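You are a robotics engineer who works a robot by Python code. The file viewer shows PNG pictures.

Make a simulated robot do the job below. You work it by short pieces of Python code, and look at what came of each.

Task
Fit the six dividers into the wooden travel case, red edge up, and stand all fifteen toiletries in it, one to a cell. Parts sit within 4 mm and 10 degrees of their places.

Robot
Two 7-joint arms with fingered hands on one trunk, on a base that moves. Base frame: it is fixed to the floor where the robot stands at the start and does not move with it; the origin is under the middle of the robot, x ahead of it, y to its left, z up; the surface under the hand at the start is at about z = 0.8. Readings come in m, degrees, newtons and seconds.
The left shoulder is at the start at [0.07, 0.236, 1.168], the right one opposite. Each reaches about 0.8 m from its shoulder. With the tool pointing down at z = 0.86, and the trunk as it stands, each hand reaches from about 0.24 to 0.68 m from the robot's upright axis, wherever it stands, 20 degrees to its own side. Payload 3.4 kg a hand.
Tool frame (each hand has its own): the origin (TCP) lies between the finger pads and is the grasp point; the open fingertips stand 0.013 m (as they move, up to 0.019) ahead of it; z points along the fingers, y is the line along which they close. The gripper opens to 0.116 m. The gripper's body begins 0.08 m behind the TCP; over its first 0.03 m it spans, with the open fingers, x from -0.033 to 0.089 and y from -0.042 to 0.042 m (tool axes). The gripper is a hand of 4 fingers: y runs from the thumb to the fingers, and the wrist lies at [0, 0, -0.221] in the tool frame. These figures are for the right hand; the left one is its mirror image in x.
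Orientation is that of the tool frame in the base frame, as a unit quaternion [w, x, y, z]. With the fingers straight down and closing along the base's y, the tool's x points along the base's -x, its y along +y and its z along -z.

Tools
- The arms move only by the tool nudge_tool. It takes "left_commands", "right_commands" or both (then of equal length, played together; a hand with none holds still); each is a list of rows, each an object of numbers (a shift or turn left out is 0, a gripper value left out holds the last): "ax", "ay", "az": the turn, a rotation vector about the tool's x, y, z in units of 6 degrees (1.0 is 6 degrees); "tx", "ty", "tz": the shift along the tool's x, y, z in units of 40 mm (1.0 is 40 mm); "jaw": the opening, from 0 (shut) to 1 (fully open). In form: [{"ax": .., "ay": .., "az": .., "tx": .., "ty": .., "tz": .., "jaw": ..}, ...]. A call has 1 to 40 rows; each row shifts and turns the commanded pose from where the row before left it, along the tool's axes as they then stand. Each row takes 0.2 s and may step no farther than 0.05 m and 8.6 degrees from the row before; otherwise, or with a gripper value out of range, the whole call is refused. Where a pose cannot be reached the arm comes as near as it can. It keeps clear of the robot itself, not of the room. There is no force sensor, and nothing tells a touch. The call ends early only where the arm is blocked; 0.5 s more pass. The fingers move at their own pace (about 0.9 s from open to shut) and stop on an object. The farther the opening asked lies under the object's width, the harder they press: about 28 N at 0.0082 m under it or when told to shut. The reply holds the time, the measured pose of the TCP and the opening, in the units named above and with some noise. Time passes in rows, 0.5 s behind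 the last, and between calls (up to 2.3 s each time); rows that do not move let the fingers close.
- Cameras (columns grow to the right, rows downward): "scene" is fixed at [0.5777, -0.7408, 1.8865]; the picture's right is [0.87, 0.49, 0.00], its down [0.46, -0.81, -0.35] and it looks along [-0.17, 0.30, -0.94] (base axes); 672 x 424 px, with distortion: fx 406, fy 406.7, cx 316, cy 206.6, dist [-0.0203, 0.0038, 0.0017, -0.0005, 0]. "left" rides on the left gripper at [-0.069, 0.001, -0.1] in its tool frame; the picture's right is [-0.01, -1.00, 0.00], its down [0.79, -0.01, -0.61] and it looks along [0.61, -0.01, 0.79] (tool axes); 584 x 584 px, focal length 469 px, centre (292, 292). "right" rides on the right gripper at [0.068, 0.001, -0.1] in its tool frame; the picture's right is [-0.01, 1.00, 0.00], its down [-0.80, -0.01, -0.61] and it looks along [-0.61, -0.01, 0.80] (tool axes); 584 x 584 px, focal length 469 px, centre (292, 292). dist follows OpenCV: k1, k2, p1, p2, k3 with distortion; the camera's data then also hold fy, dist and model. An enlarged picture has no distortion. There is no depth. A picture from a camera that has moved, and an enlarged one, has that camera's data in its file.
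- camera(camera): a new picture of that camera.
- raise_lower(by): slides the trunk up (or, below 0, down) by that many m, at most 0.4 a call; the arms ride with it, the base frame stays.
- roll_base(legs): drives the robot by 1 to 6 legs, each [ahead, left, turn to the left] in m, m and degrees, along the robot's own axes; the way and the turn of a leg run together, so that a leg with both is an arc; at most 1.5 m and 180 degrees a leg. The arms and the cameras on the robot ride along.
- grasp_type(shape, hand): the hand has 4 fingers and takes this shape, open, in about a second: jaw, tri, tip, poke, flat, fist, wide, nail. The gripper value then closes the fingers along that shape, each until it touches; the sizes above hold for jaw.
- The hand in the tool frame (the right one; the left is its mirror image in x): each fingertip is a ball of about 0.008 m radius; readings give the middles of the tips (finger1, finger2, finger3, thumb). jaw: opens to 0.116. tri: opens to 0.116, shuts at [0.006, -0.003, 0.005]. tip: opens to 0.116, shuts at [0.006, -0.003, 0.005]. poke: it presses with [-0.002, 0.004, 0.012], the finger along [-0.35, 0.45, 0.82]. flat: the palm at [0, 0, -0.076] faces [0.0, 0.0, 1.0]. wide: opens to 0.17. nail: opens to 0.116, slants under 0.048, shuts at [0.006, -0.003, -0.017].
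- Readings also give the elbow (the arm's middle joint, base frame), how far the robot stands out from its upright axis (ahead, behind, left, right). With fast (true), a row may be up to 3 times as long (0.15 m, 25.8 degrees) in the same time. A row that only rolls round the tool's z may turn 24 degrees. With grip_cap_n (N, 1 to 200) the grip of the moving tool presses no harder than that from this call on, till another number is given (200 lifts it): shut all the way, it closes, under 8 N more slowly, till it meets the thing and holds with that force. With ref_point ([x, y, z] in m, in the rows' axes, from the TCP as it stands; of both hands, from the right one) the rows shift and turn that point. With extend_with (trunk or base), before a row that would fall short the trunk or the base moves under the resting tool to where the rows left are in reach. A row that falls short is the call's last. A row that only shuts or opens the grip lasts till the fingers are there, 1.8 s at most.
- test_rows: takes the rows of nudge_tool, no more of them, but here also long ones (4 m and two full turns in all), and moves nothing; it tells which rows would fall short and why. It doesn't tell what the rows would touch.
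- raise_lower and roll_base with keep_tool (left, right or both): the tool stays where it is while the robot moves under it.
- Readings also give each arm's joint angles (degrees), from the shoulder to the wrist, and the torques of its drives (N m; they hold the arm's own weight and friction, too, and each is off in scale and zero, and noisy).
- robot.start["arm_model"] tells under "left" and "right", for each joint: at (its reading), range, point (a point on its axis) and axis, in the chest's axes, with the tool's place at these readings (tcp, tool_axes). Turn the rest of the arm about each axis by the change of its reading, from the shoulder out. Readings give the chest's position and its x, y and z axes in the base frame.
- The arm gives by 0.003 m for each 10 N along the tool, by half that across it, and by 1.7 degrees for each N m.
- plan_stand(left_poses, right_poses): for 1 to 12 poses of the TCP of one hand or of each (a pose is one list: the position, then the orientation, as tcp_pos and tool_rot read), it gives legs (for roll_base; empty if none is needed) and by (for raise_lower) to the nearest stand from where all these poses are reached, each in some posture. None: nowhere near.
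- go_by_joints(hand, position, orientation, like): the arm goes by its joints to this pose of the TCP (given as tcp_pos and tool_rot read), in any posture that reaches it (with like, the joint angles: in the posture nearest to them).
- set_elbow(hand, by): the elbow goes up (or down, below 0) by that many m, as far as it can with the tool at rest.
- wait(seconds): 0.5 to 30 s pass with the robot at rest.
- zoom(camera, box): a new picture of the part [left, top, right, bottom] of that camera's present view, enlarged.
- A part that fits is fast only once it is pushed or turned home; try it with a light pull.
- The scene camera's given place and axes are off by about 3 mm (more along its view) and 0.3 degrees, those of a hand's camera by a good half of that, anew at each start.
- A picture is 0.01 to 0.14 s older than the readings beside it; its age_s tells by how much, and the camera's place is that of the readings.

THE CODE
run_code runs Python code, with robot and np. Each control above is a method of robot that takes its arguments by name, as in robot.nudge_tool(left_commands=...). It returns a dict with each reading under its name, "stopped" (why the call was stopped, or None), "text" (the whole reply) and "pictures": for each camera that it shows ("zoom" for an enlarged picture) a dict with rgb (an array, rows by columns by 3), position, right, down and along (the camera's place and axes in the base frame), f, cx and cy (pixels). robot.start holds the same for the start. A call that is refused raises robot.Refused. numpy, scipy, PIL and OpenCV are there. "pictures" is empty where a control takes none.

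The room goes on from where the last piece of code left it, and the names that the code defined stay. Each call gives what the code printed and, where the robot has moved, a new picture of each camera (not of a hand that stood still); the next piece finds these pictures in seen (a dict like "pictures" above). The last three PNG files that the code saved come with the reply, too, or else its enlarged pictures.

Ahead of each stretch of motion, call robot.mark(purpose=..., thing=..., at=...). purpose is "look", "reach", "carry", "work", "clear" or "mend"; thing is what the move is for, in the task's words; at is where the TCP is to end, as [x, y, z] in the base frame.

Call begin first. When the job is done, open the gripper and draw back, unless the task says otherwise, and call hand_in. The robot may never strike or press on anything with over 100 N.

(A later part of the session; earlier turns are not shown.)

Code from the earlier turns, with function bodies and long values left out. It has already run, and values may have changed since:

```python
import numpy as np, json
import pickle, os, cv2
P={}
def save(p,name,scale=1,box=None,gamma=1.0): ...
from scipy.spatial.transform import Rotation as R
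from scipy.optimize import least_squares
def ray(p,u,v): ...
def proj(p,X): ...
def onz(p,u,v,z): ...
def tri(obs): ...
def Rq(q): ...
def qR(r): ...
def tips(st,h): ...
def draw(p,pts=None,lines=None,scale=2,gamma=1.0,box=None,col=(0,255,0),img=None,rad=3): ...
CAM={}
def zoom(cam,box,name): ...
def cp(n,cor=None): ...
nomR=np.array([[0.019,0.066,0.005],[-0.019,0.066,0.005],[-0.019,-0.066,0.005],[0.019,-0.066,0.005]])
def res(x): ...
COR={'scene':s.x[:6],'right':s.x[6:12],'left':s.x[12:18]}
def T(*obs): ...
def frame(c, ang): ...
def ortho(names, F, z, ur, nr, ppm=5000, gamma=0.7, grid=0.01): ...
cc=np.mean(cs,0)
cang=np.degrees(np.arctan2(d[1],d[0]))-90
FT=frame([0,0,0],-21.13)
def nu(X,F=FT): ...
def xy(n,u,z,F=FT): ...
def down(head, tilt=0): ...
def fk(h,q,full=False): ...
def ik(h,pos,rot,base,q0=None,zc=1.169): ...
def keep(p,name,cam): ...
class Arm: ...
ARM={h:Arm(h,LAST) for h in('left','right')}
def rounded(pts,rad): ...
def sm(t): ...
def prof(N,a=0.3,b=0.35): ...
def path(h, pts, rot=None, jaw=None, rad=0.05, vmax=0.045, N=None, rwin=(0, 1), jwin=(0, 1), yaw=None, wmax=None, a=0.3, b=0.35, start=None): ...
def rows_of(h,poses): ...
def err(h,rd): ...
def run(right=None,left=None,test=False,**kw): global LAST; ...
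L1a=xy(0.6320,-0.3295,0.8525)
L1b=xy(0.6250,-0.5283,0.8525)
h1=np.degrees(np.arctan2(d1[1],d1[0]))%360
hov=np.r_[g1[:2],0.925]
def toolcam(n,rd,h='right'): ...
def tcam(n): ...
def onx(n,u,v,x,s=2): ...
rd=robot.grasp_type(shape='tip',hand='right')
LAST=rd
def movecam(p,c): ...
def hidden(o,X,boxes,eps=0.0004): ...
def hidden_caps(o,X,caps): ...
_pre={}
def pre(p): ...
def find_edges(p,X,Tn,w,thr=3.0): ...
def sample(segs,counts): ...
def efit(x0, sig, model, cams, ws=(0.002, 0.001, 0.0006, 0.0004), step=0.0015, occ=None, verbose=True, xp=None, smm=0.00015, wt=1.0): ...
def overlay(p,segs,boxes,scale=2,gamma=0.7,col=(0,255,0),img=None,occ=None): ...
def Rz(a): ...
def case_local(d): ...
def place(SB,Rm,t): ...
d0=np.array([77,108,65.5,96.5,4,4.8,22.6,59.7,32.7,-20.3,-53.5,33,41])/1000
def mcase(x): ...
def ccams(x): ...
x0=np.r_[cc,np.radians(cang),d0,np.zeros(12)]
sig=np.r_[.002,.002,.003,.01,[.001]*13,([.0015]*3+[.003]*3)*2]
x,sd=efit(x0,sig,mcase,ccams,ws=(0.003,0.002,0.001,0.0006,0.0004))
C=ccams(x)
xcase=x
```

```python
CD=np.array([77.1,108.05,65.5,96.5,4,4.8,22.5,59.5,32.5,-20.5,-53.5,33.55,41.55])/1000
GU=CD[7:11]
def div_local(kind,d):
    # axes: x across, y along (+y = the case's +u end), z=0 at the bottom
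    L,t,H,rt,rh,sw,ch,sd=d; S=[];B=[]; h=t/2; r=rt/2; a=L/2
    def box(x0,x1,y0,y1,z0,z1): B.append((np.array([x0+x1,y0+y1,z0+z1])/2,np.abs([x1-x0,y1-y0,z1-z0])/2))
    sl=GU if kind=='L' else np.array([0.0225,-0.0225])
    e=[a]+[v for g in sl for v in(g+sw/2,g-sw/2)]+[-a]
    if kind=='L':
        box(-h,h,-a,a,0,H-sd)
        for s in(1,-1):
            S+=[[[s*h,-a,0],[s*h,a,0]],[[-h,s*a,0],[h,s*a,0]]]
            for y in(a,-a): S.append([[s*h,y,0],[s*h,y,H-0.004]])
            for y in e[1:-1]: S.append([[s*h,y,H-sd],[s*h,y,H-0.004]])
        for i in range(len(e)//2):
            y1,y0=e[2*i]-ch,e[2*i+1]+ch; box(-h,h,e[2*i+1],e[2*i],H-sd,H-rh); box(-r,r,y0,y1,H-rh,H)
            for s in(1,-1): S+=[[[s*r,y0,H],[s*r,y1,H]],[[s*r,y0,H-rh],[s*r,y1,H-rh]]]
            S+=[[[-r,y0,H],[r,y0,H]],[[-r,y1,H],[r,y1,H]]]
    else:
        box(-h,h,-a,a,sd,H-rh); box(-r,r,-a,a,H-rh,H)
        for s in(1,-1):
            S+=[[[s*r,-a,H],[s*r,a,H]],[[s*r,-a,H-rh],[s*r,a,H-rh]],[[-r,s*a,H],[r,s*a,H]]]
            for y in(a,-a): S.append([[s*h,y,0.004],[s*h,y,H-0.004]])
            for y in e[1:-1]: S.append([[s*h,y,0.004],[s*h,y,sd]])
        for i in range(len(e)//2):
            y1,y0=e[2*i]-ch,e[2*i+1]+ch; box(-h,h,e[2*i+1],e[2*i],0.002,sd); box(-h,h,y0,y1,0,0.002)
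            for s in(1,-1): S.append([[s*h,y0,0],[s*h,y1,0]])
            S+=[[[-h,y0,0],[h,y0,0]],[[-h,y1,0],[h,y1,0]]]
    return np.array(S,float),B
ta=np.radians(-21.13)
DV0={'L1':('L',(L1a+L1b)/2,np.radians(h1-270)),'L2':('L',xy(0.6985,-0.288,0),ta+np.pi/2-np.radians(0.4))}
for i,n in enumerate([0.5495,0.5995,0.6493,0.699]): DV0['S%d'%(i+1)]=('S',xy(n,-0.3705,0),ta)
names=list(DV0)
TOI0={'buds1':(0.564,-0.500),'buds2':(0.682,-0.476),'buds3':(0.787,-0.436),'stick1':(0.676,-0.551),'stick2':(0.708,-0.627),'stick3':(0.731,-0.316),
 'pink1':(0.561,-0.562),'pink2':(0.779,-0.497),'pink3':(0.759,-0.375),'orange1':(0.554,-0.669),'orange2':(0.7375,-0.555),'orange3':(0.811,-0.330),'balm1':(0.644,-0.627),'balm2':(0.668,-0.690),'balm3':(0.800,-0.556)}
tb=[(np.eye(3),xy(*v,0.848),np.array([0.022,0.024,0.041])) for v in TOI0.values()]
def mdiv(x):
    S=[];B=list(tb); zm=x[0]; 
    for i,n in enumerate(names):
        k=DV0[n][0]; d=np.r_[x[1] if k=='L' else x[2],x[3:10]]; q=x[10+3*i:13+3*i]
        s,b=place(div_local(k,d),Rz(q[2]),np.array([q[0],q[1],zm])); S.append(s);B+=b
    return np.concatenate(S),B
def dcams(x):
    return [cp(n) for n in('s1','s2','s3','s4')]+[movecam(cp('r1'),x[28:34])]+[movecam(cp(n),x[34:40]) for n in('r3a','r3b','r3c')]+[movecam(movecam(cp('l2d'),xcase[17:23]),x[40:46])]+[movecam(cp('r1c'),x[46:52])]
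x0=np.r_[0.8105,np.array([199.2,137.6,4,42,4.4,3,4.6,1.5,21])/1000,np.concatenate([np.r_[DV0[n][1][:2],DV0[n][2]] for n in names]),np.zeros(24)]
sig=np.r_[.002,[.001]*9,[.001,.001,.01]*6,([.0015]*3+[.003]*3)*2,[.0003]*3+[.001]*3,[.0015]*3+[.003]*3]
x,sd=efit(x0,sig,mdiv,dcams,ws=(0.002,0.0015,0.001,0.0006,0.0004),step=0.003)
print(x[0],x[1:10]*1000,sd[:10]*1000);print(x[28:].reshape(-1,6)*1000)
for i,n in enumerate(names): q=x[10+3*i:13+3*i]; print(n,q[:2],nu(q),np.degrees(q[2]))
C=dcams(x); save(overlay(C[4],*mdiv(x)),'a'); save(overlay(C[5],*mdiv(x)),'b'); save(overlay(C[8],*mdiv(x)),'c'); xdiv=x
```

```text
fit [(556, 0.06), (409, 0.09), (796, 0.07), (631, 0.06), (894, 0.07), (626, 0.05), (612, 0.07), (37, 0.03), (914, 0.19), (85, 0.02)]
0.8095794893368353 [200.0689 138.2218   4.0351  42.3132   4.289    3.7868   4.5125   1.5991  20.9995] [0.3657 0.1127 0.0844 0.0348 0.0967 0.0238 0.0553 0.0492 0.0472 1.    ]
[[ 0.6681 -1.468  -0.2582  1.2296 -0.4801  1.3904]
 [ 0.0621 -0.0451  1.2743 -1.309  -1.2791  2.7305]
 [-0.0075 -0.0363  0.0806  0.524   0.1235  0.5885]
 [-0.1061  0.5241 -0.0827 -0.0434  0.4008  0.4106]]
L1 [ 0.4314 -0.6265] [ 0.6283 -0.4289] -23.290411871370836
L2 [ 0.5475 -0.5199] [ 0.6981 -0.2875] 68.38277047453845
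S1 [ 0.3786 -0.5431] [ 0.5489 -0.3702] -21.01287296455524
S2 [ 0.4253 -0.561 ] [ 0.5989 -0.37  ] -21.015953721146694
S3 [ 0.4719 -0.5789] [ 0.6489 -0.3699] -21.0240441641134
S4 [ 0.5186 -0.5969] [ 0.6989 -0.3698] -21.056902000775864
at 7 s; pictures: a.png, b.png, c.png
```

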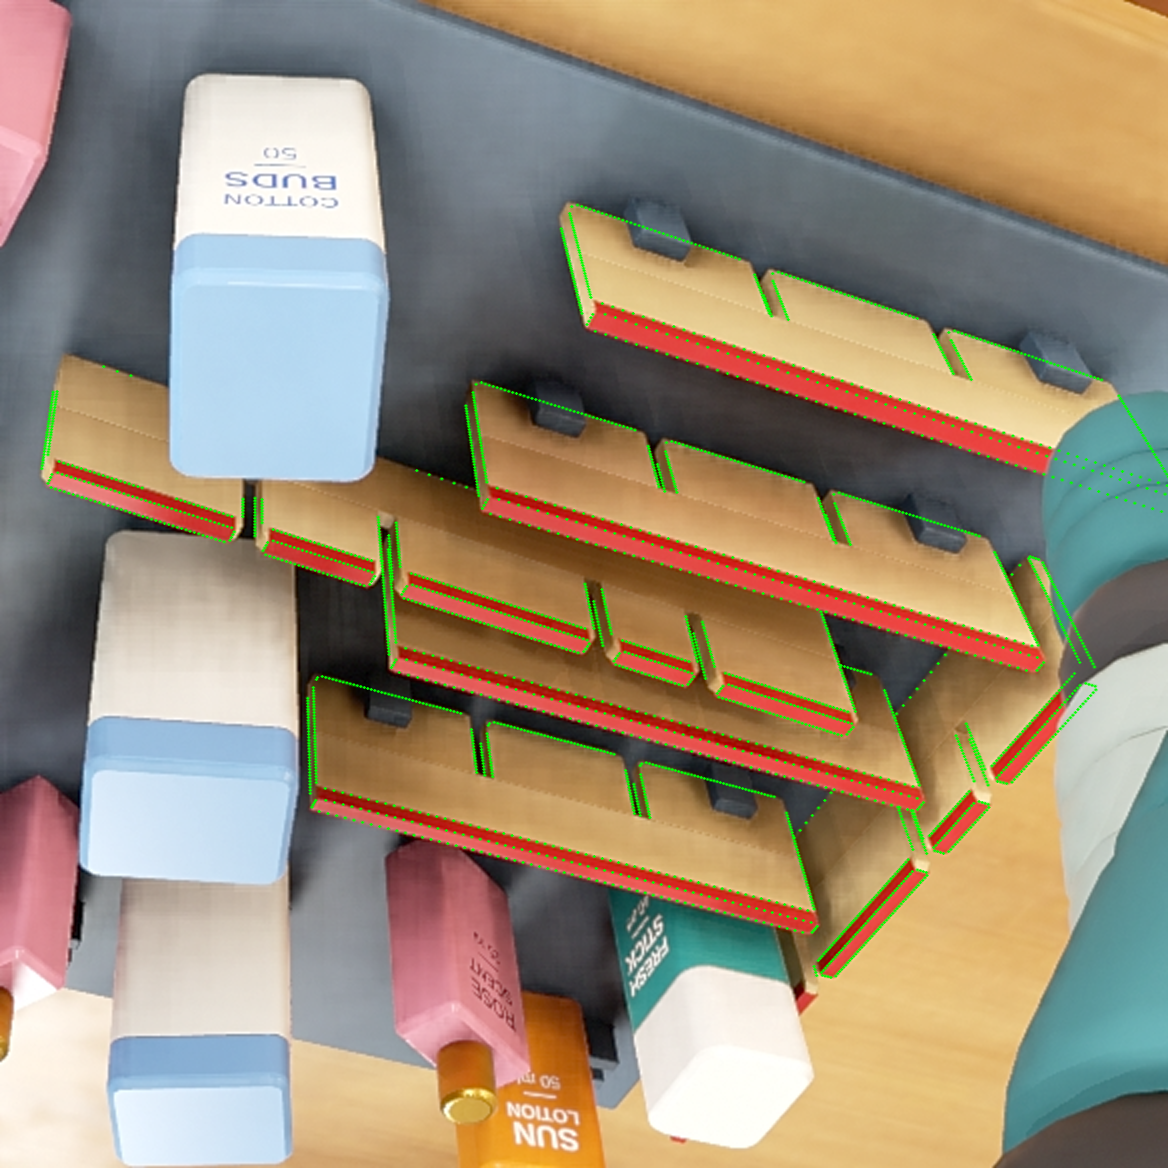

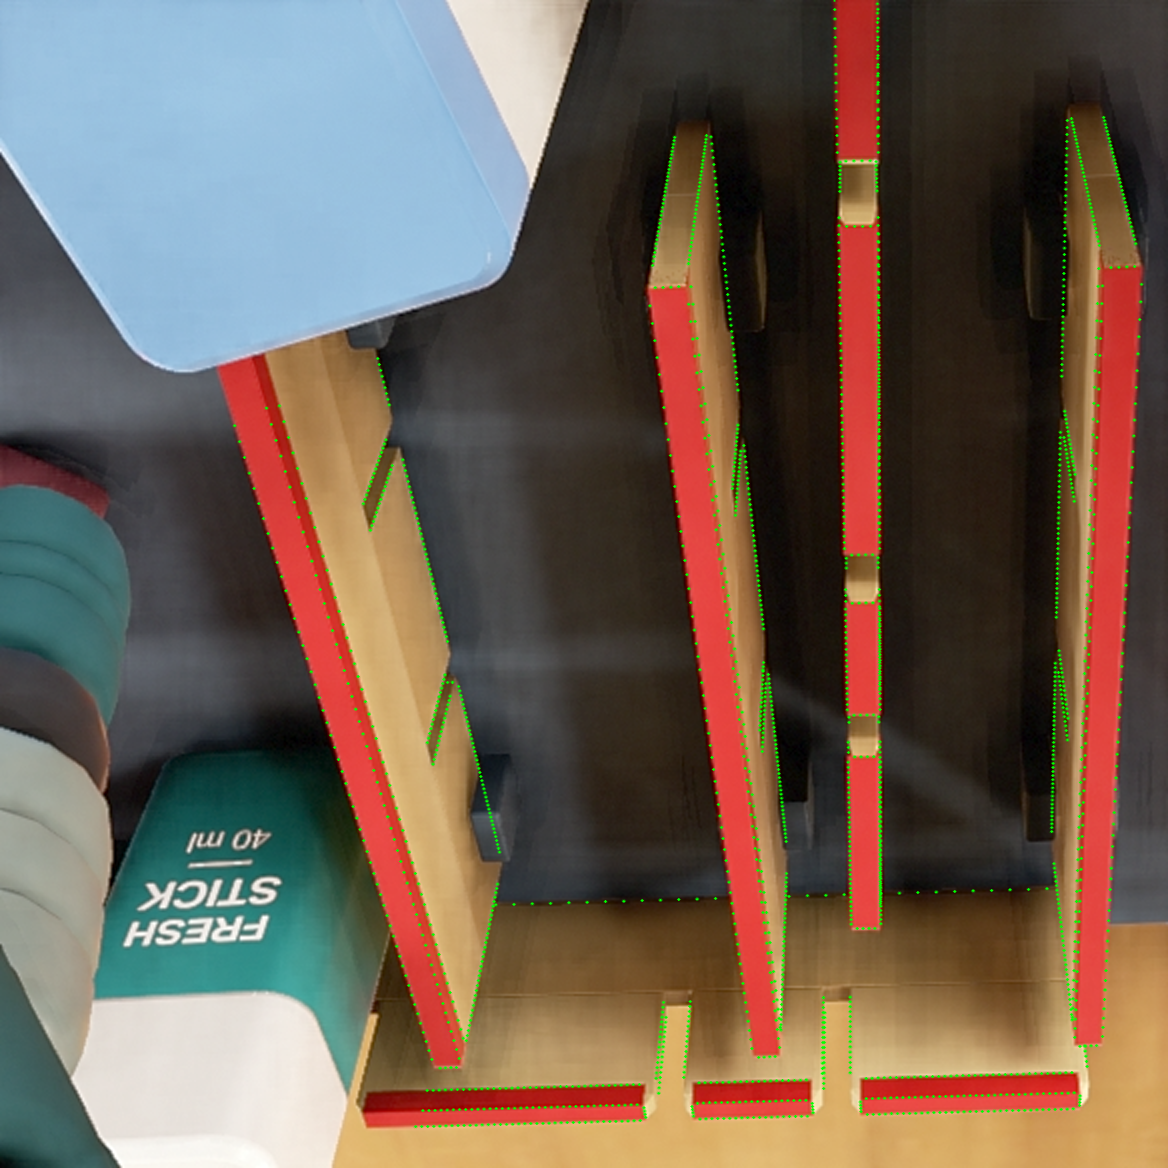

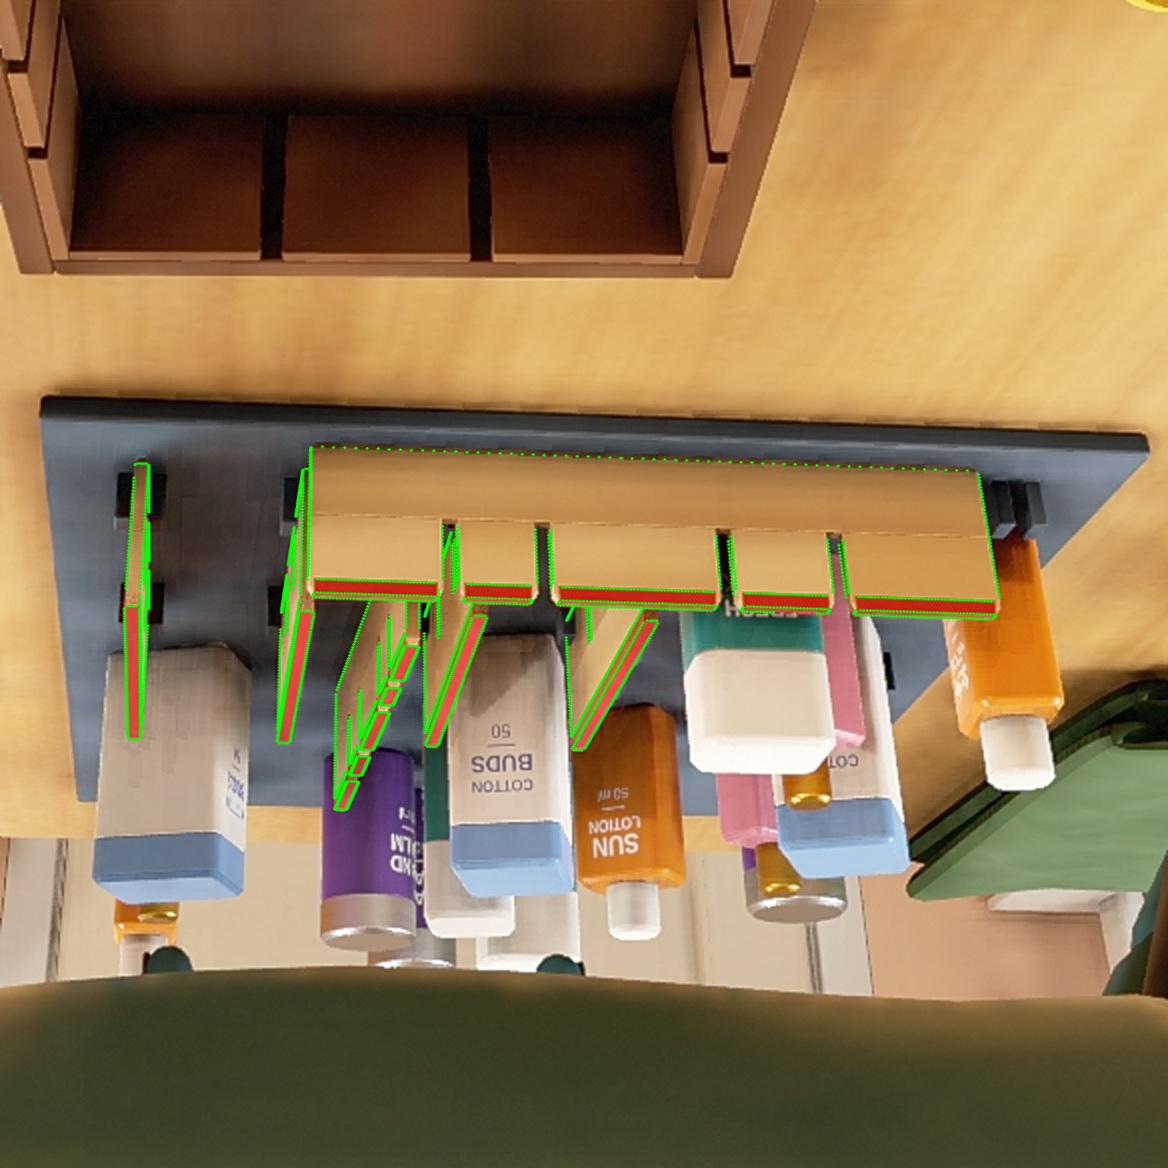

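```python
from scipy.spatial import ConvexHull
DD={'L':np.array([200.15,4.0,42.25,4.3,3.8,4.6,1.6,21])/1000,'S':np.array([138.2,4.0,42.25,4.3,3.8,4.6,1.6,21])/1000}
ZM=xdiv[0]; DV={n:(DV0[n][0],Rz(xdiv[12+3*i]),np.r_[xdiv[10+3*i:12+3*i],ZM]) for i,n in enumerate(names)}
def finger_caps(tp,grow=0.0):
    out=[]
    for t in np.asarray(tp):
        s=np.sign(t[1]) if abs(t[1])>1e-4 else 1; b=np.array([0.019*np.sign(t[0]),s*0.025,-0.078]); v=t-b; d=np.linalg.norm(v); l1,l2=0.0415,0.0505
        e=v/d; o=np.array([0,s,0])-e*e[1]*s; o/=np.linalg.norm(o); ca=np.clip((l1*l1+d*d-l2*l2)/(2*l1*d),-1,1)
        k=b+l1*(e*ca+o*np.sqrt(1-ca*ca)); dip=k+(t-k)*0.63
        out+=[(b,k,0.0115+grow),(k,k+(t-k)*0.1,0.012+grow),(k,dip,0.0098+grow),(dip,t+(dip-t)*0.3,0.0086+grow),(t,t,0.008+grow)]
    return out
def occ_fingers(p,X,tp):
    # fingers and palm seen from the hand's own camera
    h=p['hand']; sg=1 if h=='right' else -1
    Ac=np.c_[[-0.0078,sg,0],[-0.7946*sg,-0.0063,-0.607],[-0.607*sg,-0.0045,0.7947]]
    Xc=(X-p['position'])@np.c_[p['right'],p['down'],p['along']]; o=np.array([0.068*sg,0.001,-0.1]); Xt=Xc@Ac.T+o
    return hidden_caps(o,Xt,finger_caps(tp,0.002))|(Xc[:,1]/Xc[:,2]>0.495)
def occ(p,X):
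    return occ_fingers(p,X,p['tips']) if 'tips' in p else np.zeros(len(X),bool)
for n in P:
    if CAM[n]!='scene': P[n]['hand']=CAM[n]; P[n]['tips']=nomR if n not in('f1','f2','f3','right2') else nomR*[1,0.217,1]
def ring(a,b,r,z,k=4):
    t=np.linspace(0,np.pi/2,k+1); out=[]
    for q,(sx,sy) in enumerate([(1,1),(-1,1),(-1,-1),(1,-1)]):
        out.append(np.c_[sx*(a-r)+r*np.cos(t+q*np.pi/2),sy*(b-r)+r*np.sin(t+q*np.pi/2),np.full(k+1,z)])
    return np.concatenate(out)
def toi_local(kind,d):
    # x: the side that lies along the case's rows (37 mm), y: across the column
    a,b,r,h,bev,cr,ch=d
    if kind=='balm': return [np.r_[ring(a,a,a*.999,0.0005,7),ring(a,a,a*.999,h-bev,7),ring(a-bev,a-bev,(a-bev)*.999,h,7)]]
    parts=[np.r_[ring(a,b,r,0.0005),ring(a,b,r,h-bev),ring(a-bev,b-bev,max(r-bev,0.0005),h)]]
    if kind in('pink','orange'): parts.append(np.r_[ring(cr,cr,cr*.999,h,5),ring(cr,cr,cr*.999,ch-0.001,5),ring(cr-.001,cr-.001,cr-.00101,ch,5)])
    return parts
def sfit(x0,sig,model,cams,boxes=(),ws=(0.003,0.002,0.001,0.0006),xp=None,step=0.002,smm=0.0002,verbose=True,show=None,occ=occ,nfit=None):
    # model(x)->list of (vertices, owner, is_cap); only the first nfit parts are fitted, the rest hide
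    x=np.array(x0,float); xp=x.copy() if xp is None else np.array(xp,float); sig=np.array(sig,float)
    def flat(x):
        ps=model(x); return np.concatenate([p[0] for p in ps]),ps
    for wm in ws:
        V,ps=flat(x); off=np.cumsum([0]+[len(p[0]) for p in ps]); obs=[]
        for p in cams(x):
            z=(V-p['position'])@p['along']; a=proj(p,V); H,W=p['rgb'].shape[:2]; hull=[]
            for k in range(len(ps)):
                sl=slice(off[k],off[k+1])
                hull.append(ConvexHull(a[sl]) if z[sl].min()>0.03 and a[sl,0].max()>0 and a[sl,0].min()<W and a[sl,1].max()>0 and a[sl,1].min()<H else None)
            dist=[np.linalg.norm((q[0].mean(0)-p['position'])[:2]) for q in ps]; I0=[];I1=[];Tt=[]
            for k,hh in enumerate(hull[:nfit]):
                if hh is None: continue
                i0=hh.vertices+off[k]; i1=np.roll(i0,-1); L=np.linalg.norm(a[i1]-a[i0],axis=1)*z[i0]/p['f']; cs=np.r_[0,np.cumsum(L)]
                s=np.arange(step/2,cs[-1],step); j=np.searchsorted(cs,s)-1; t=(s-cs[j])/L[j]; j0,j1=i0[j],i1[j]
                q=a[j0]+(a[j1]-a[j0])*t[:,None]; v=(q[:,0]>0)&(q[:,0]<W)&(q[:,1]>0)&(q[:,1]<H); mg=0.001*p['f']/z[i0].mean()
                for m,h2 in enumerate(hull):
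                    if m==k or h2 is None: continue
                    if (ps[m][1]==ps[k][1] and ps[m][2]) or (ps[m][1]!=ps[k][1] and dist[m]<dist[k]):
                        v&=(q@h2.equations[:,:2].T+h2.equations[:,2]).max(1)>mg
                I0.append(j0[v]);I1.append(j1[v]);Tt.append(t[v])
            if not I0: obs.append(None); continue
            I0,I1,Tt=map(np.concatenate,(I0,I1,Tt)); X=V[I0]+(V[I1]-V[I0])*Tt[:,None]
            v=~hidden(p['position'],X,boxes,0.001)&~occ(p,X) if len(X) else np.zeros(0,bool)
            if not v.any(): obs.append(None); continue
            I0,I1,Tt,X=I0[v],I1[v],Tt[v],X[v]; D=V[I1]-V[I0]; D/=np.linalg.norm(D,axis=1)[:,None]
            mm=np.median(z[I0])/p['f']; tg,n,ok=find_edges(p,X,D,max(1.5,wm/mm),thr=4)
            obs.append((I0[ok],I1[ok],Tt[ok],tg[ok],n[ok],max(0.4,smm/mm),mm) if ok.any() else None)
        def es(x):
            V,_=flat(x); return [None if o is None else ((proj(p,V[o[0]]+(V[o[1]]-V[o[0]])*o[2][:,None])-o[3])*o[4]).sum(1) for p,o in zip(cams(x),obs)]
        def f(y):
            r=[y]; c=max(1.0,wm/0.0006)
            for e,o in zip(es(xp+y*sig),obs):
                if o is not None: e=e/o[5]; r.append(0.4*np.sign(e)*c*np.sqrt(np.log1p((e/c)**2)))
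            return np.concatenate(r)
        s=least_squares(f,(x-xp)/sig,x_scale='jac',max_nfev=15); x=xp+s.x*sig
    if verbose: print('fit',[None if o is None else (len(e),round(float(np.median(np.abs(e))*o[6]*1000),2)) for e,o in zip(es(x),obs)])
    V,_=flat(x); ims=[]
    for i in(show or []):
        p=cams(x)[i];o=obs[i]; im=draw(p,gamma=0.8)
        if o is not None:
            for q in proj(p,V[o[0]]+(V[o[1]]-V[o[0]])*o[2][:,None]): cv2.circle(im,(int((q[0]*2-.5)*16),int((q[1]*2-.5)*16)),24,(0,255,0),-1,cv2.LINE_AA,4)
        ims.append(im)
    return x,np.sqrt(np.diag(np.linalg.inv(s.jac.T@s.jac)))*sig,ims
KIND=lambda n:n[:-1]
kinds=['buds','stick','balm','orange','pink']
KD={'buds':[18.7,22.7,3.5,76,1.5,0,0],'stick':[18.5,15.5,7,76,2,0,0],'balm':[18.5,18.5,0,68,1.5,0,0],'orange':[18.5,12.5,4,61,1.5,10.3,76.5],'pink':[18.5,9.5,2,60,1,7,75]}
KD={k:np.array(v)/1000 for k,v in KD.items()}
# heading of the 37 mm side, in the table frame (deg from n toward u)
TA0={'buds1':106,'buds2':14,'buds3':22,'stick1':99,'stick2':-3,'stick3':1,'pink1':-2,'pink2':-32,'pink3':58,'orange1':90,'orange2':33,'orange3':95,'balm1':0,'balm2':0,'balm3':0}
tn=list(TOI0)
def mtoi(x):
    ps=[]; loc={k:toi_local(k,x[7*i:7*i+7]) for i,k in enumerate(kinds)}
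    for i,n in enumerate(tn):
        q=x[35+3*i:38+3*i]
        for j,v in enumerate(loc[KIND(n)]): ps.append((v@Rz(q[2]).T+[q[0],q[1],ZM],n,j==1))
    return ps
def tcams(x):
    return [cp(n) for n in('s2','s4','s5','s6','s7','s8')]+[movecam(cp(n),xdiv[28:34]) for n in('r2','r3')]+[movecam(cp(n),xdiv[34:40]) for n in('r3a','r3c','r3d')]+[movecam(movecam(cp('l2d'),xcase[17:23]),xdiv[40:46])]+[movecam(movecam(cp(n),xdiv[46:52]),x[80:86]) for n in('r1a','r1b')]
x0=np.r_[np.concatenate([KD[k] for k in kinds]),np.concatenate([np.r_[xy(*TOI0[n],0)[:2],ta+np.radians(TA0[n])] for n in tn]),np.zeros(6)]
sig=np.r_[[.001,.001,.0015,.002,.0005,.001,.002]*5,[.002,.002,.05]*15,[.001]*3+[.003]*3]
dboxes=[b for n in DV for b in place(div_local(DV[n][0],DD[DV[n][0]]),*DV[n][1:])[1]]
import time;t0=time.time()
x,sd,ims=sfit(x0,sig,mtoi,tcams,boxes=dboxes,show=[6,12,13],step=0.003); print(time.time()-t0)
print(x[:35].reshape(5,7)*1000);print(x[80:]*1000)
for i,n in enumerate(tn): q=x[35+3*i:38+3*i]; print(n,nu(q),round(np.degrees(q[2]-ta),1),np.round(sd[35+3*i:38+3*i]*[1000,1000,57.3],2))
for im,n in zip(ims,'abc'): save(im,n)
xtoi=x
```

```text
fit [(199, 0.09), (254, 0.09), (338, 0.07), (315, 0.08), (302, 0.09), (212, 0.07), (770, 0.16), (412, 0.1), (47, 0.08), (70, 0.06), (42, 0.06), (408, 0.16), (473, 0.07), (417, 0.07)]
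64.37827014923096
[[19.0673 23.0319  4.846  76.227   2.112   0.      0.    ]
 [19.0384 15.9278  6.7338 76.3465  1.8414  0.     -0.    ]
 [18.964  18.5     0.     67.872   1.5706  0.      0.    ]
 [18.9994 13.1175  6.0465 60.6871  2.2274  9.615  76.9266]
 [19.0331 10.0334  2.94   58.2553  1.8131  7.3379 73.7435]]
[-0.0646  0.0401  1.318   0.6094  1.3816  0.5317]
buds1 [ 0.563  -0.5002] 108.2 [0.06 0.05 0.21]
buds2 [ 0.6809 -0.4765] 15.1 [0.04 0.04 0.16]
buds3 [ 0.7867 -0.4362] 22.2 [0.06 0.06 0.22]
stick1 [ 0.6749 -0.552 ] 100.2 [0.05 0.04 0.3 ]
stick2 [ 0.7073 -0.628 ] -4.0 [0.08 0.06 0.4 ]
stick3 [ 0.7311 -0.3146] 0.5 [0.07 0.07 0.5 ]
pink1 [ 0.5599 -0.5625] -7.5 [0.07 0.05 0.27]
pink2 [ 0.7789 -0.4968] -33.8 [0.08 0.05 0.4 ]
pink3 [ 0.7591 -0.3737] 56.8 [0.07 0.05 0.33]
orange1 [ 0.5541 -0.6691] 90.1 [0.07 0.06 0.41]
orange2 [ 0.7371 -0.5551] 34.9 [0.06 0.04 0.29]
orange3 [ 0.8114 -0.3286] 97.2 [0.08 0.07 0.49]
balm1 [ 0.643  -0.6271] 1.8 [0.07 0.06 1.62]
balm2 [ 0.6669 -0.6907] 0.2 [0.09 0.07 1.81]
balm3 [ 0.8004 -0.5579] 0.0 [0.08 0.07 1.78]
at 7 s; pictures: a.png, b.png, c.png
```

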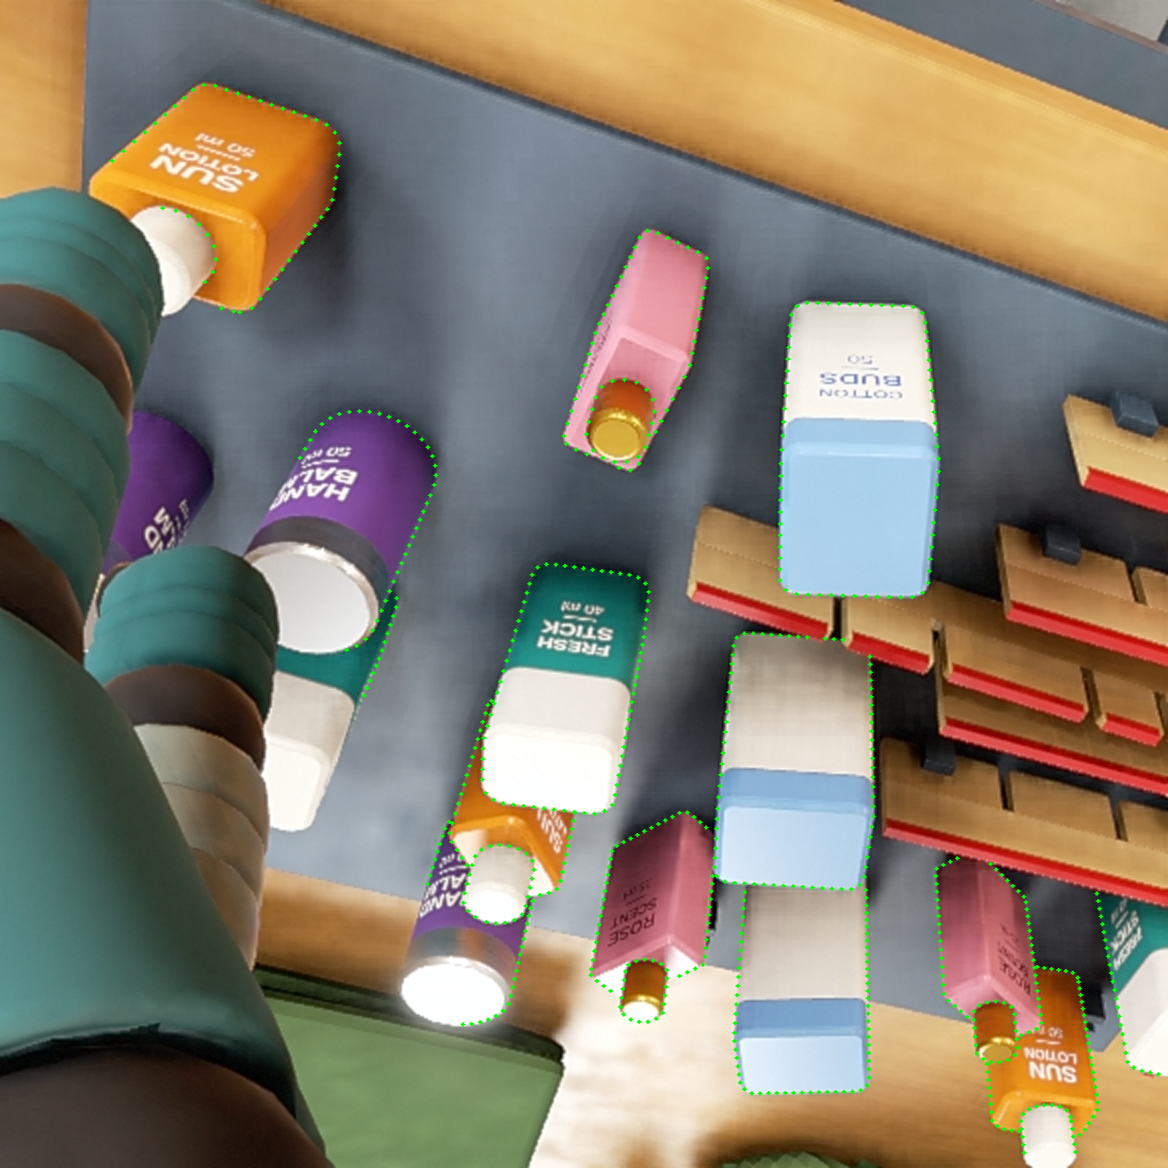

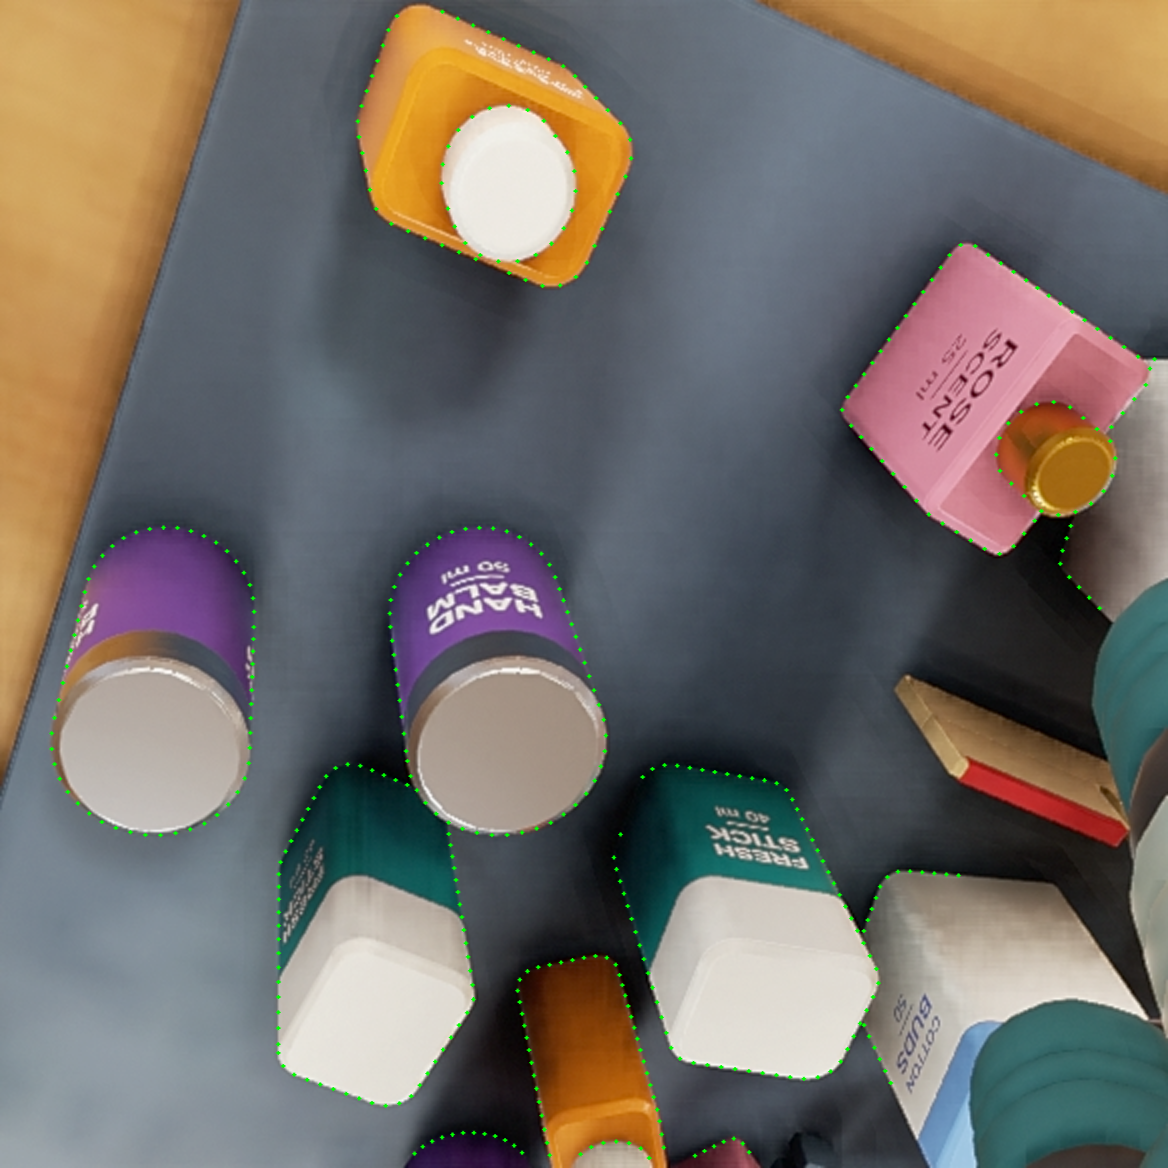

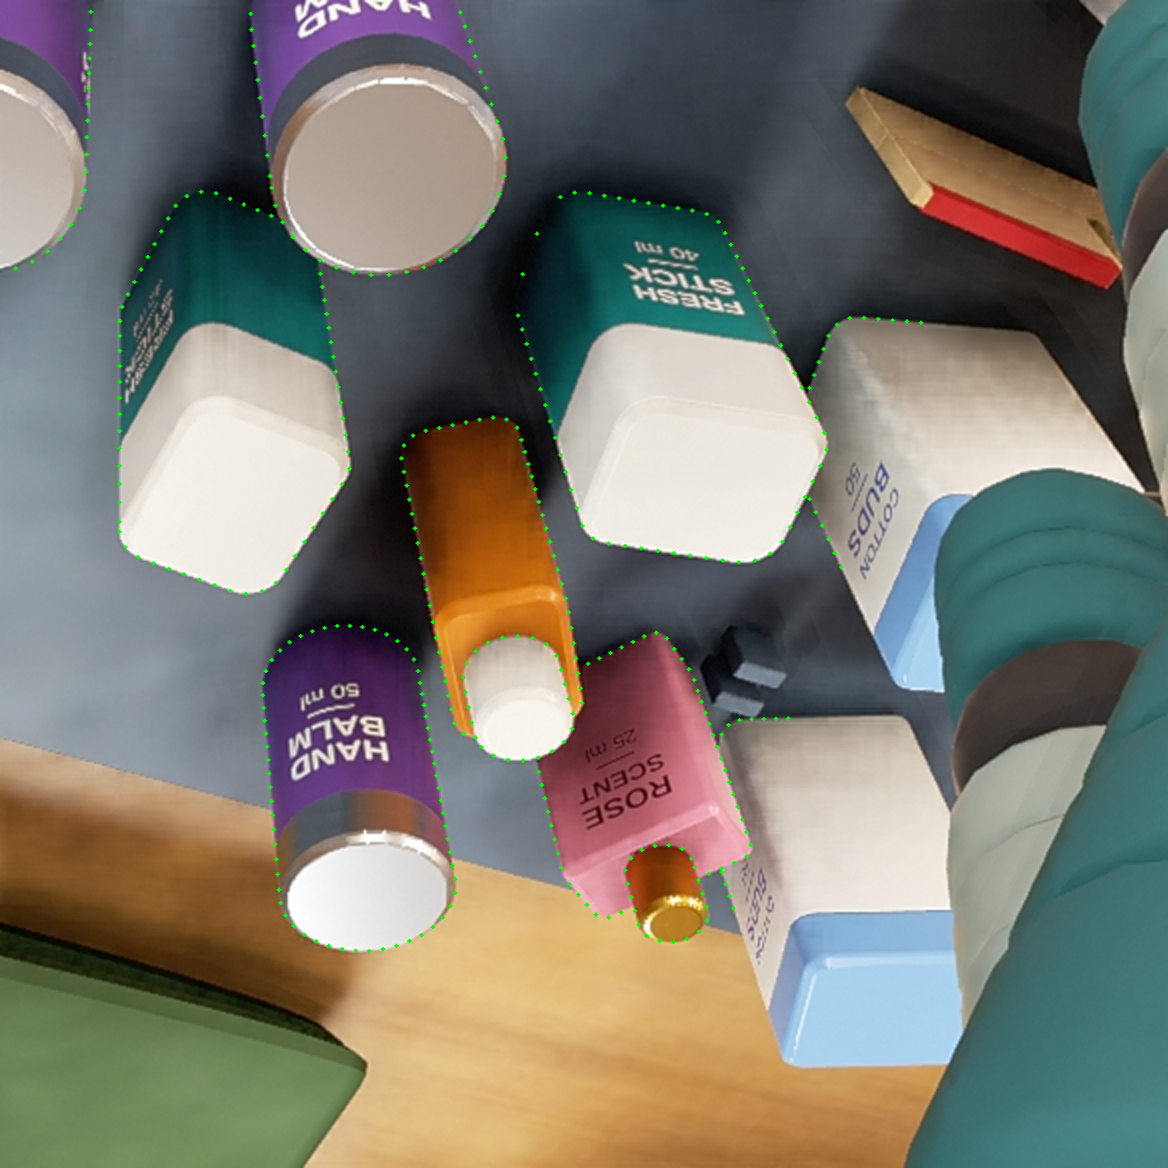

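```python
KD={k:xtoi[7*i:7*i+7].copy() for i,k in enumerate(kinds)}
TO={n:(Rz(xtoi[37+3*i]),np.r_[xtoi[35+3*i:37+3*i],ZM]) for i,n in enumerate(tn)}
def dpt(n,y,z=0.04225,x=0.0): k,Rm,t=DV[n]; return Rm@np.array([x,y,z])+t
h1=np.degrees(xdiv[12])+270
tgt=dpt('L1',-0.004); tgt[2]=0.917
robot.mark(purpose='reach',thing='first long divider',at=[float(a) for a in tgt])
pr=path('right',[tgt],down(h1,15),jaw=0.012/0.116,N=5)
rd=run(pr); print(rd['right_fingertips'])
```

```text
right rows 5 t 9.0 cmd [ 0.4298 -0.6302  0.917 ] err mm [-0.7  0.8  1.1] deg [ 0.23  0.01 -0.02] open 0.0228 q [41.0, 91.4, -48.5, 119.8, -101.8, 94.7, 52.6] tau [7.27, 4.17, 4.44, 0.01, -0.05, 0.11, -0.01]
[[0.0191, 0.0227, 0.005], [-0.0191, 0.0227, 0.0054], [-0.0198, -0.0215, 0.0054], [0.0186, -0.0183, 0.0048]]
at 9 s; pictures: scene, right
```

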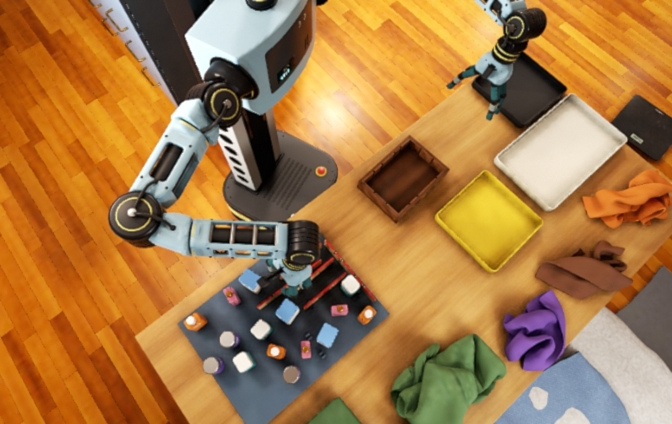

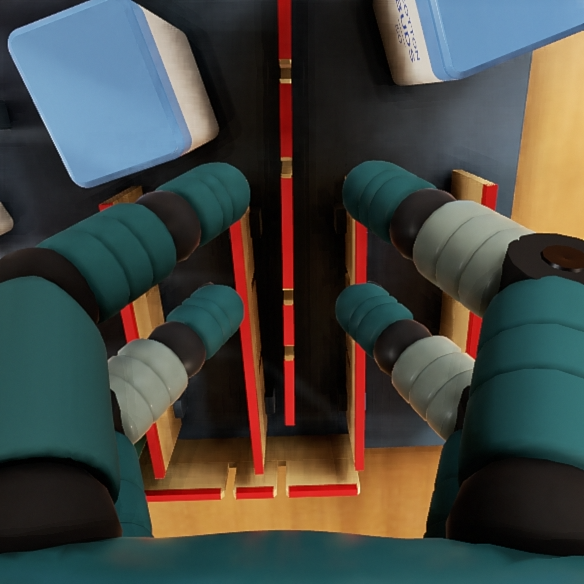

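```python
def sd_rbox(q,a,b,r,z0,z1,bev=0.0):
    dx=np.abs(q[:,0])-(a-r); dy=np.abs(q[:,1])-(b-r)
    d2=np.hypot(np.maximum(dx,0),np.maximum(dy,0))+np.minimum(np.maximum(dx,dy),0)-r+bev
    dz=np.abs(q[:,2]-(z0+z1)/2)-(z1-z0)/2+bev
    return np.hypot(np.maximum(d2,0),np.maximum(dz,0))+np.minimum(np.maximum(d2,dz),0)-bev
def sd_obj(n,X,pose=None):
    if n in DV:
        k,Rm,t=DV[n] if pose is None else (DV[n][0],*pose); return sd_rbox((X-t)@Rm,0.0021,DD[k][0]/2,0.0001,0,0.0422)
    Rm,t=TO[n] if pose is None else pose; a,b,r,h,bev,cr,ch=KD[KIND(n)]; q=(X-t)@Rm
    if KIND(n)=='balm': return sd_rbox(q,a,a,a,0,h,0.001)
    d=sd_rbox(q,a,b,r,0,h,0.001)
    return np.minimum(d,sd_rbox(q,cr,cr,cr,h-0.002,ch,0.0005)) if KIND(n) in('pink','orange') else d
def spheres(w):
    C=[];Rr=[]
    for a,b,r in finger_caps(nomR*[1,(w/2+0.008)/0.066,1]):
        for t in np.linspace(0,1,max(1,int(np.linalg.norm(b-a)/0.003)+1)): C.append(a+(b-a)*t);Rr.append(r)
    return np.array(C),np.array(Rr)
_sp={}
def clear(p,rot,w,skip=(),objs=None,full=False):
    w=round(w,4)
    if w not in _sp: _sp[w]=spheres(w)
    C,Rr=_sp[w]; X=rot.apply(C)+p; out={}
    for n in (objs or list(DV)+list(TO)):
        if n in skip: continue
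        t=(DV[n][2] if n in DV else TO[n][1])
        if np.linalg.norm((t-p)[:2])<0.22: out[n]=float((sd_obj(n,X)-Rr).min())
    if full: return {k:round(v*1000,1) for k,v in sorted(out.items(),key=lambda kv:kv[1])[:4]}
    k=min(out,key=out.get); return out[k],k
print('model tip/knuckle',finger_caps(nomR*[1,0.0143/0.066,1])[2][:2])
near=['S2','S3','S4','buds1','buds2','stick1','pink1']
for dep in(0.005,0.008):
  for th in(0,20,25,30,35,40,45,50):
    s=''
    for ph in(0,5,10,15):
        best=None
        for y in np.arange(-0.05,-0.010,0.001):
            rot=R.from_rotvec(DV['L1'][1][:,1]*np.radians(-ph))*down(h1,th)
            p=dpt('L1',y,0.0422-dep)-rot.apply([-0.019,0,0.005])
            c=clear(p,rot,0.009,objs=near)
            if best is None or c[0]>best[0]: best=(c[0],c[1],y)
        s+=' | roll %d: %.1f %s y=%.0f'%(ph,best[0]*1000,best[1],best[2]*1000)
    print(dep,th,s)
print(rot.apply([0,0,-1])@FT[1])
```

```text
model tip/knuckle (array([ 0.019 ,  0.0391, -0.039 ]), array([ 0.019 ,  0.0235, -0.0113]))
0.005 0  | roll 0: -8.3 buds2 y=-23 | roll 5: -6.8 buds1 y=-12 | roll 10: -9.4 buds1 y=-11 | roll 15: -11.2 buds1 y=-11
0.005 20  | roll 0: -2.3 buds2 y=-30 | roll 5: 0.2 buds1 y=-23 | roll 10: -2.4 S2 y=-20 | roll 15: -4.5 buds1 y=-20
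0.005 25  | roll 0: -1.6 buds2 y=-32 | roll 5: 1.5 buds1 y=-27 | roll 10: -1.2 S2 y=-24 | roll 15: -3.5 S2 y=-23
0.005 30  | roll 0: -0.9 buds2 y=-34 | roll 5: 2.6 buds2 y=-30 | roll 10: 0.1 buds1 y=-28 | roll 15: -2.1 buds1 y=-27
0.005 35  | roll 0: -0.6 buds2 y=-35 | roll 5: 2.8 buds2 y=-32 | roll 10: 1.1 S2 y=-31 | roll 15: -1.4 S2 y=-30
0.005 40  | roll 0: -0.5 buds2 y=-36 | roll 5: 2.4 S2 y=-33 | roll 10: 1.5 buds1 y=-35 | roll 15: -0.9 buds1 y=-34
0.005 45  | roll 0: -0.5 buds2 y=-37 | roll 5: 1.9 S2 y=-35 | roll 10: 1.8 buds2 y=-38 | roll 15: -0.8 S2 y=-37
0.005 50  | roll 0: -0.4 buds2 y=-39 | roll 5: 1.1 buds2 y=-38 | roll 10: 0.8 S2 y=-40 | roll 15: -0.4 S2 y=-41
0.008 0  | roll 0: -9.5 buds2 y=-24 | roll 5: -7.9 buds2 y=-13 | roll 10: -9.4 buds1 y=-11 | roll 15: -11.2 buds1 y=-11
0.008 20  | roll 0: -3.8 buds2 y=-32 | roll 5: -1.5 buds1 y=-23 | roll 10: -3.9 S2 y=-21 | roll 15: -5.6 buds1 y=-21
0.008 25  | roll 0: -2.9 buds2 y=-34 | roll 5: -0.2 buds2 y=-26 | roll 10: -3.0 S2 y=-24 | roll 15: -4.4 S2 y=-24
0.008 30  | roll 0: -2.4 buds2 y=-36 | roll 5: 0.8 buds2 y=-30 | roll 10: -1.4 buds1 y=-28 | roll 15: -3.8 S2 y=-27
0.008 35  | roll 0: -2.2 buds2 y=-37 | roll 5: 1.5 buds2 y=-33 | roll 10: -0.5 buds1 y=-32 | roll 15: -2.7 S2 y=-31
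0.008 40  | roll 0: -2.1 buds2 y=-39 | roll 5: 1.7 buds2 y=-35 | roll 10: 0.2 buds1 y=-36 | roll 15: -1.8 S2 y=-35
0.008 45  | roll 0: -2.1 buds2 y=-40 | roll 5: 1.0 S2 y=-37 | roll 10: 0.5 buds1 y=-40 | roll 15: -1.6 buds1 y=-39
0.008 50  | roll 0: -2.2 buds2 y=-42 | roll 5: 0.0 buds2 y=-40 | roll 10: 0.0 S2 y=-42 | roll 15: -1.2 S2 y=-42
-0.13736956509968273
at 9 s; pictures: none, as the robot has not moved
```

```python
COR['right0']=COR['right'].copy()
for n in P:
    if CAM[n]=='right': CAM[n]='right0'
COR['right']=np.array([0.0004,-0.0011,-0.0014,0.0005,0.0004,0.0024])
A_nom=np.c_[[-0.0078,1,-0.0003],[-0.7946,-0.0063,-0.607],[-0.607,-0.0045,0.7947]]; U,_,Vt=np.linalg.svd(A_nom); A_nom=U@Vt
M_p=np.array([0.068,0.001,-0.1])+A_nom@COR['right'][:3]; M_A=A_nom@R.from_rotvec(COR['right'][3:]).as_matrix()
def tool_from_cam(p):
    Rt=np.c_[p['right'],p['down'],p['along']]@M_A.T; return p['position']-Rt@M_p,R.from_matrix(Rt)
_k=[0]
def shot(cam,box=None):
    _k[0]+=1; n='%s_%d'%(cam,_k[0])
    P[n]=robot.zoom(camera=cam,box=[int(round(v)) for v in box])['pictures']['zoom'] if box is not None else robot.camera(camera=cam)['pictures'][cam]
    CAM[n]=cam
    if cam!='scene': P[n]['hand']=cam; P[n]['tips']=np.array(LAST[cam+'_fingertips'])
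    return cp(n)
def toi_boxes(skip=()):
    return [(Rm,t+[0,0,0.038],np.array([KD[KIND(n)][0]+.001,KD[KIND(n)][1]+.001,0.04])) for n,(Rm,t) in TO.items() if n not in skip]
def divs(ns):
    S=[np.zeros((0,2,3))];B=[]
    for n in ns:
        s,b=place(div_local(DV[n][0],DD[DV[n][0]]),*DV[n][1:]); S.append(s);B+=b
    return np.concatenate(S),B
def locate(pics,S,B,ws=(0.002,0.001,0.0006,0.0004),h='right'):
    x,sd=efit(np.zeros(6),[.001]*3+[.0025]*3,lambda x:(S,B),lambda x:[movecam(p,x) for p in pics],ws=ws,occ=occ,step=0.002)
    C=[movecam(p,x) for p in pics]
    if h=='right':
        p,r=tool_from_cam(C[0]); A=ARM['right']; print('cam corr',np.round(x*1000,2),'true-cmd mm',np.round((p-A.p)*1000,2),'deg',np.round(np.degrees((r*A.r.inv()).as_rotvec()),2))
        return C,p,r
    return C
p,r=tool_from_cam(movecam(cp('r3a'),xdiv[34:40])); print('hover1',(p-hov)*1000,np.degrees((r*down(246.853).inv()).as_rotvec()))
S,B=divs(DV); C,p,r=locate([shot('right'),shot('right',[140,230,440,530]),shot('right',[170,0,420,250])],S,B+toi_boxes())
save(overlay(C[0],S,B+toi_boxes(),occ=occ),'a')
```

```text
hover1 [ 0.0345 -0.6037  1.2956] [ 0.1904  0.1706 -0.0333]
fit [(656, 0.1), (496, 0.05), (155, 0.03)]
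cam corr [ 0.97  0.81 -0.54  0.16 -0.45  0.13] true-cmd mm [-0.47  0.71  1.04] deg [0.34 0.   0.03]
at 9 s; pictures: a.png
```

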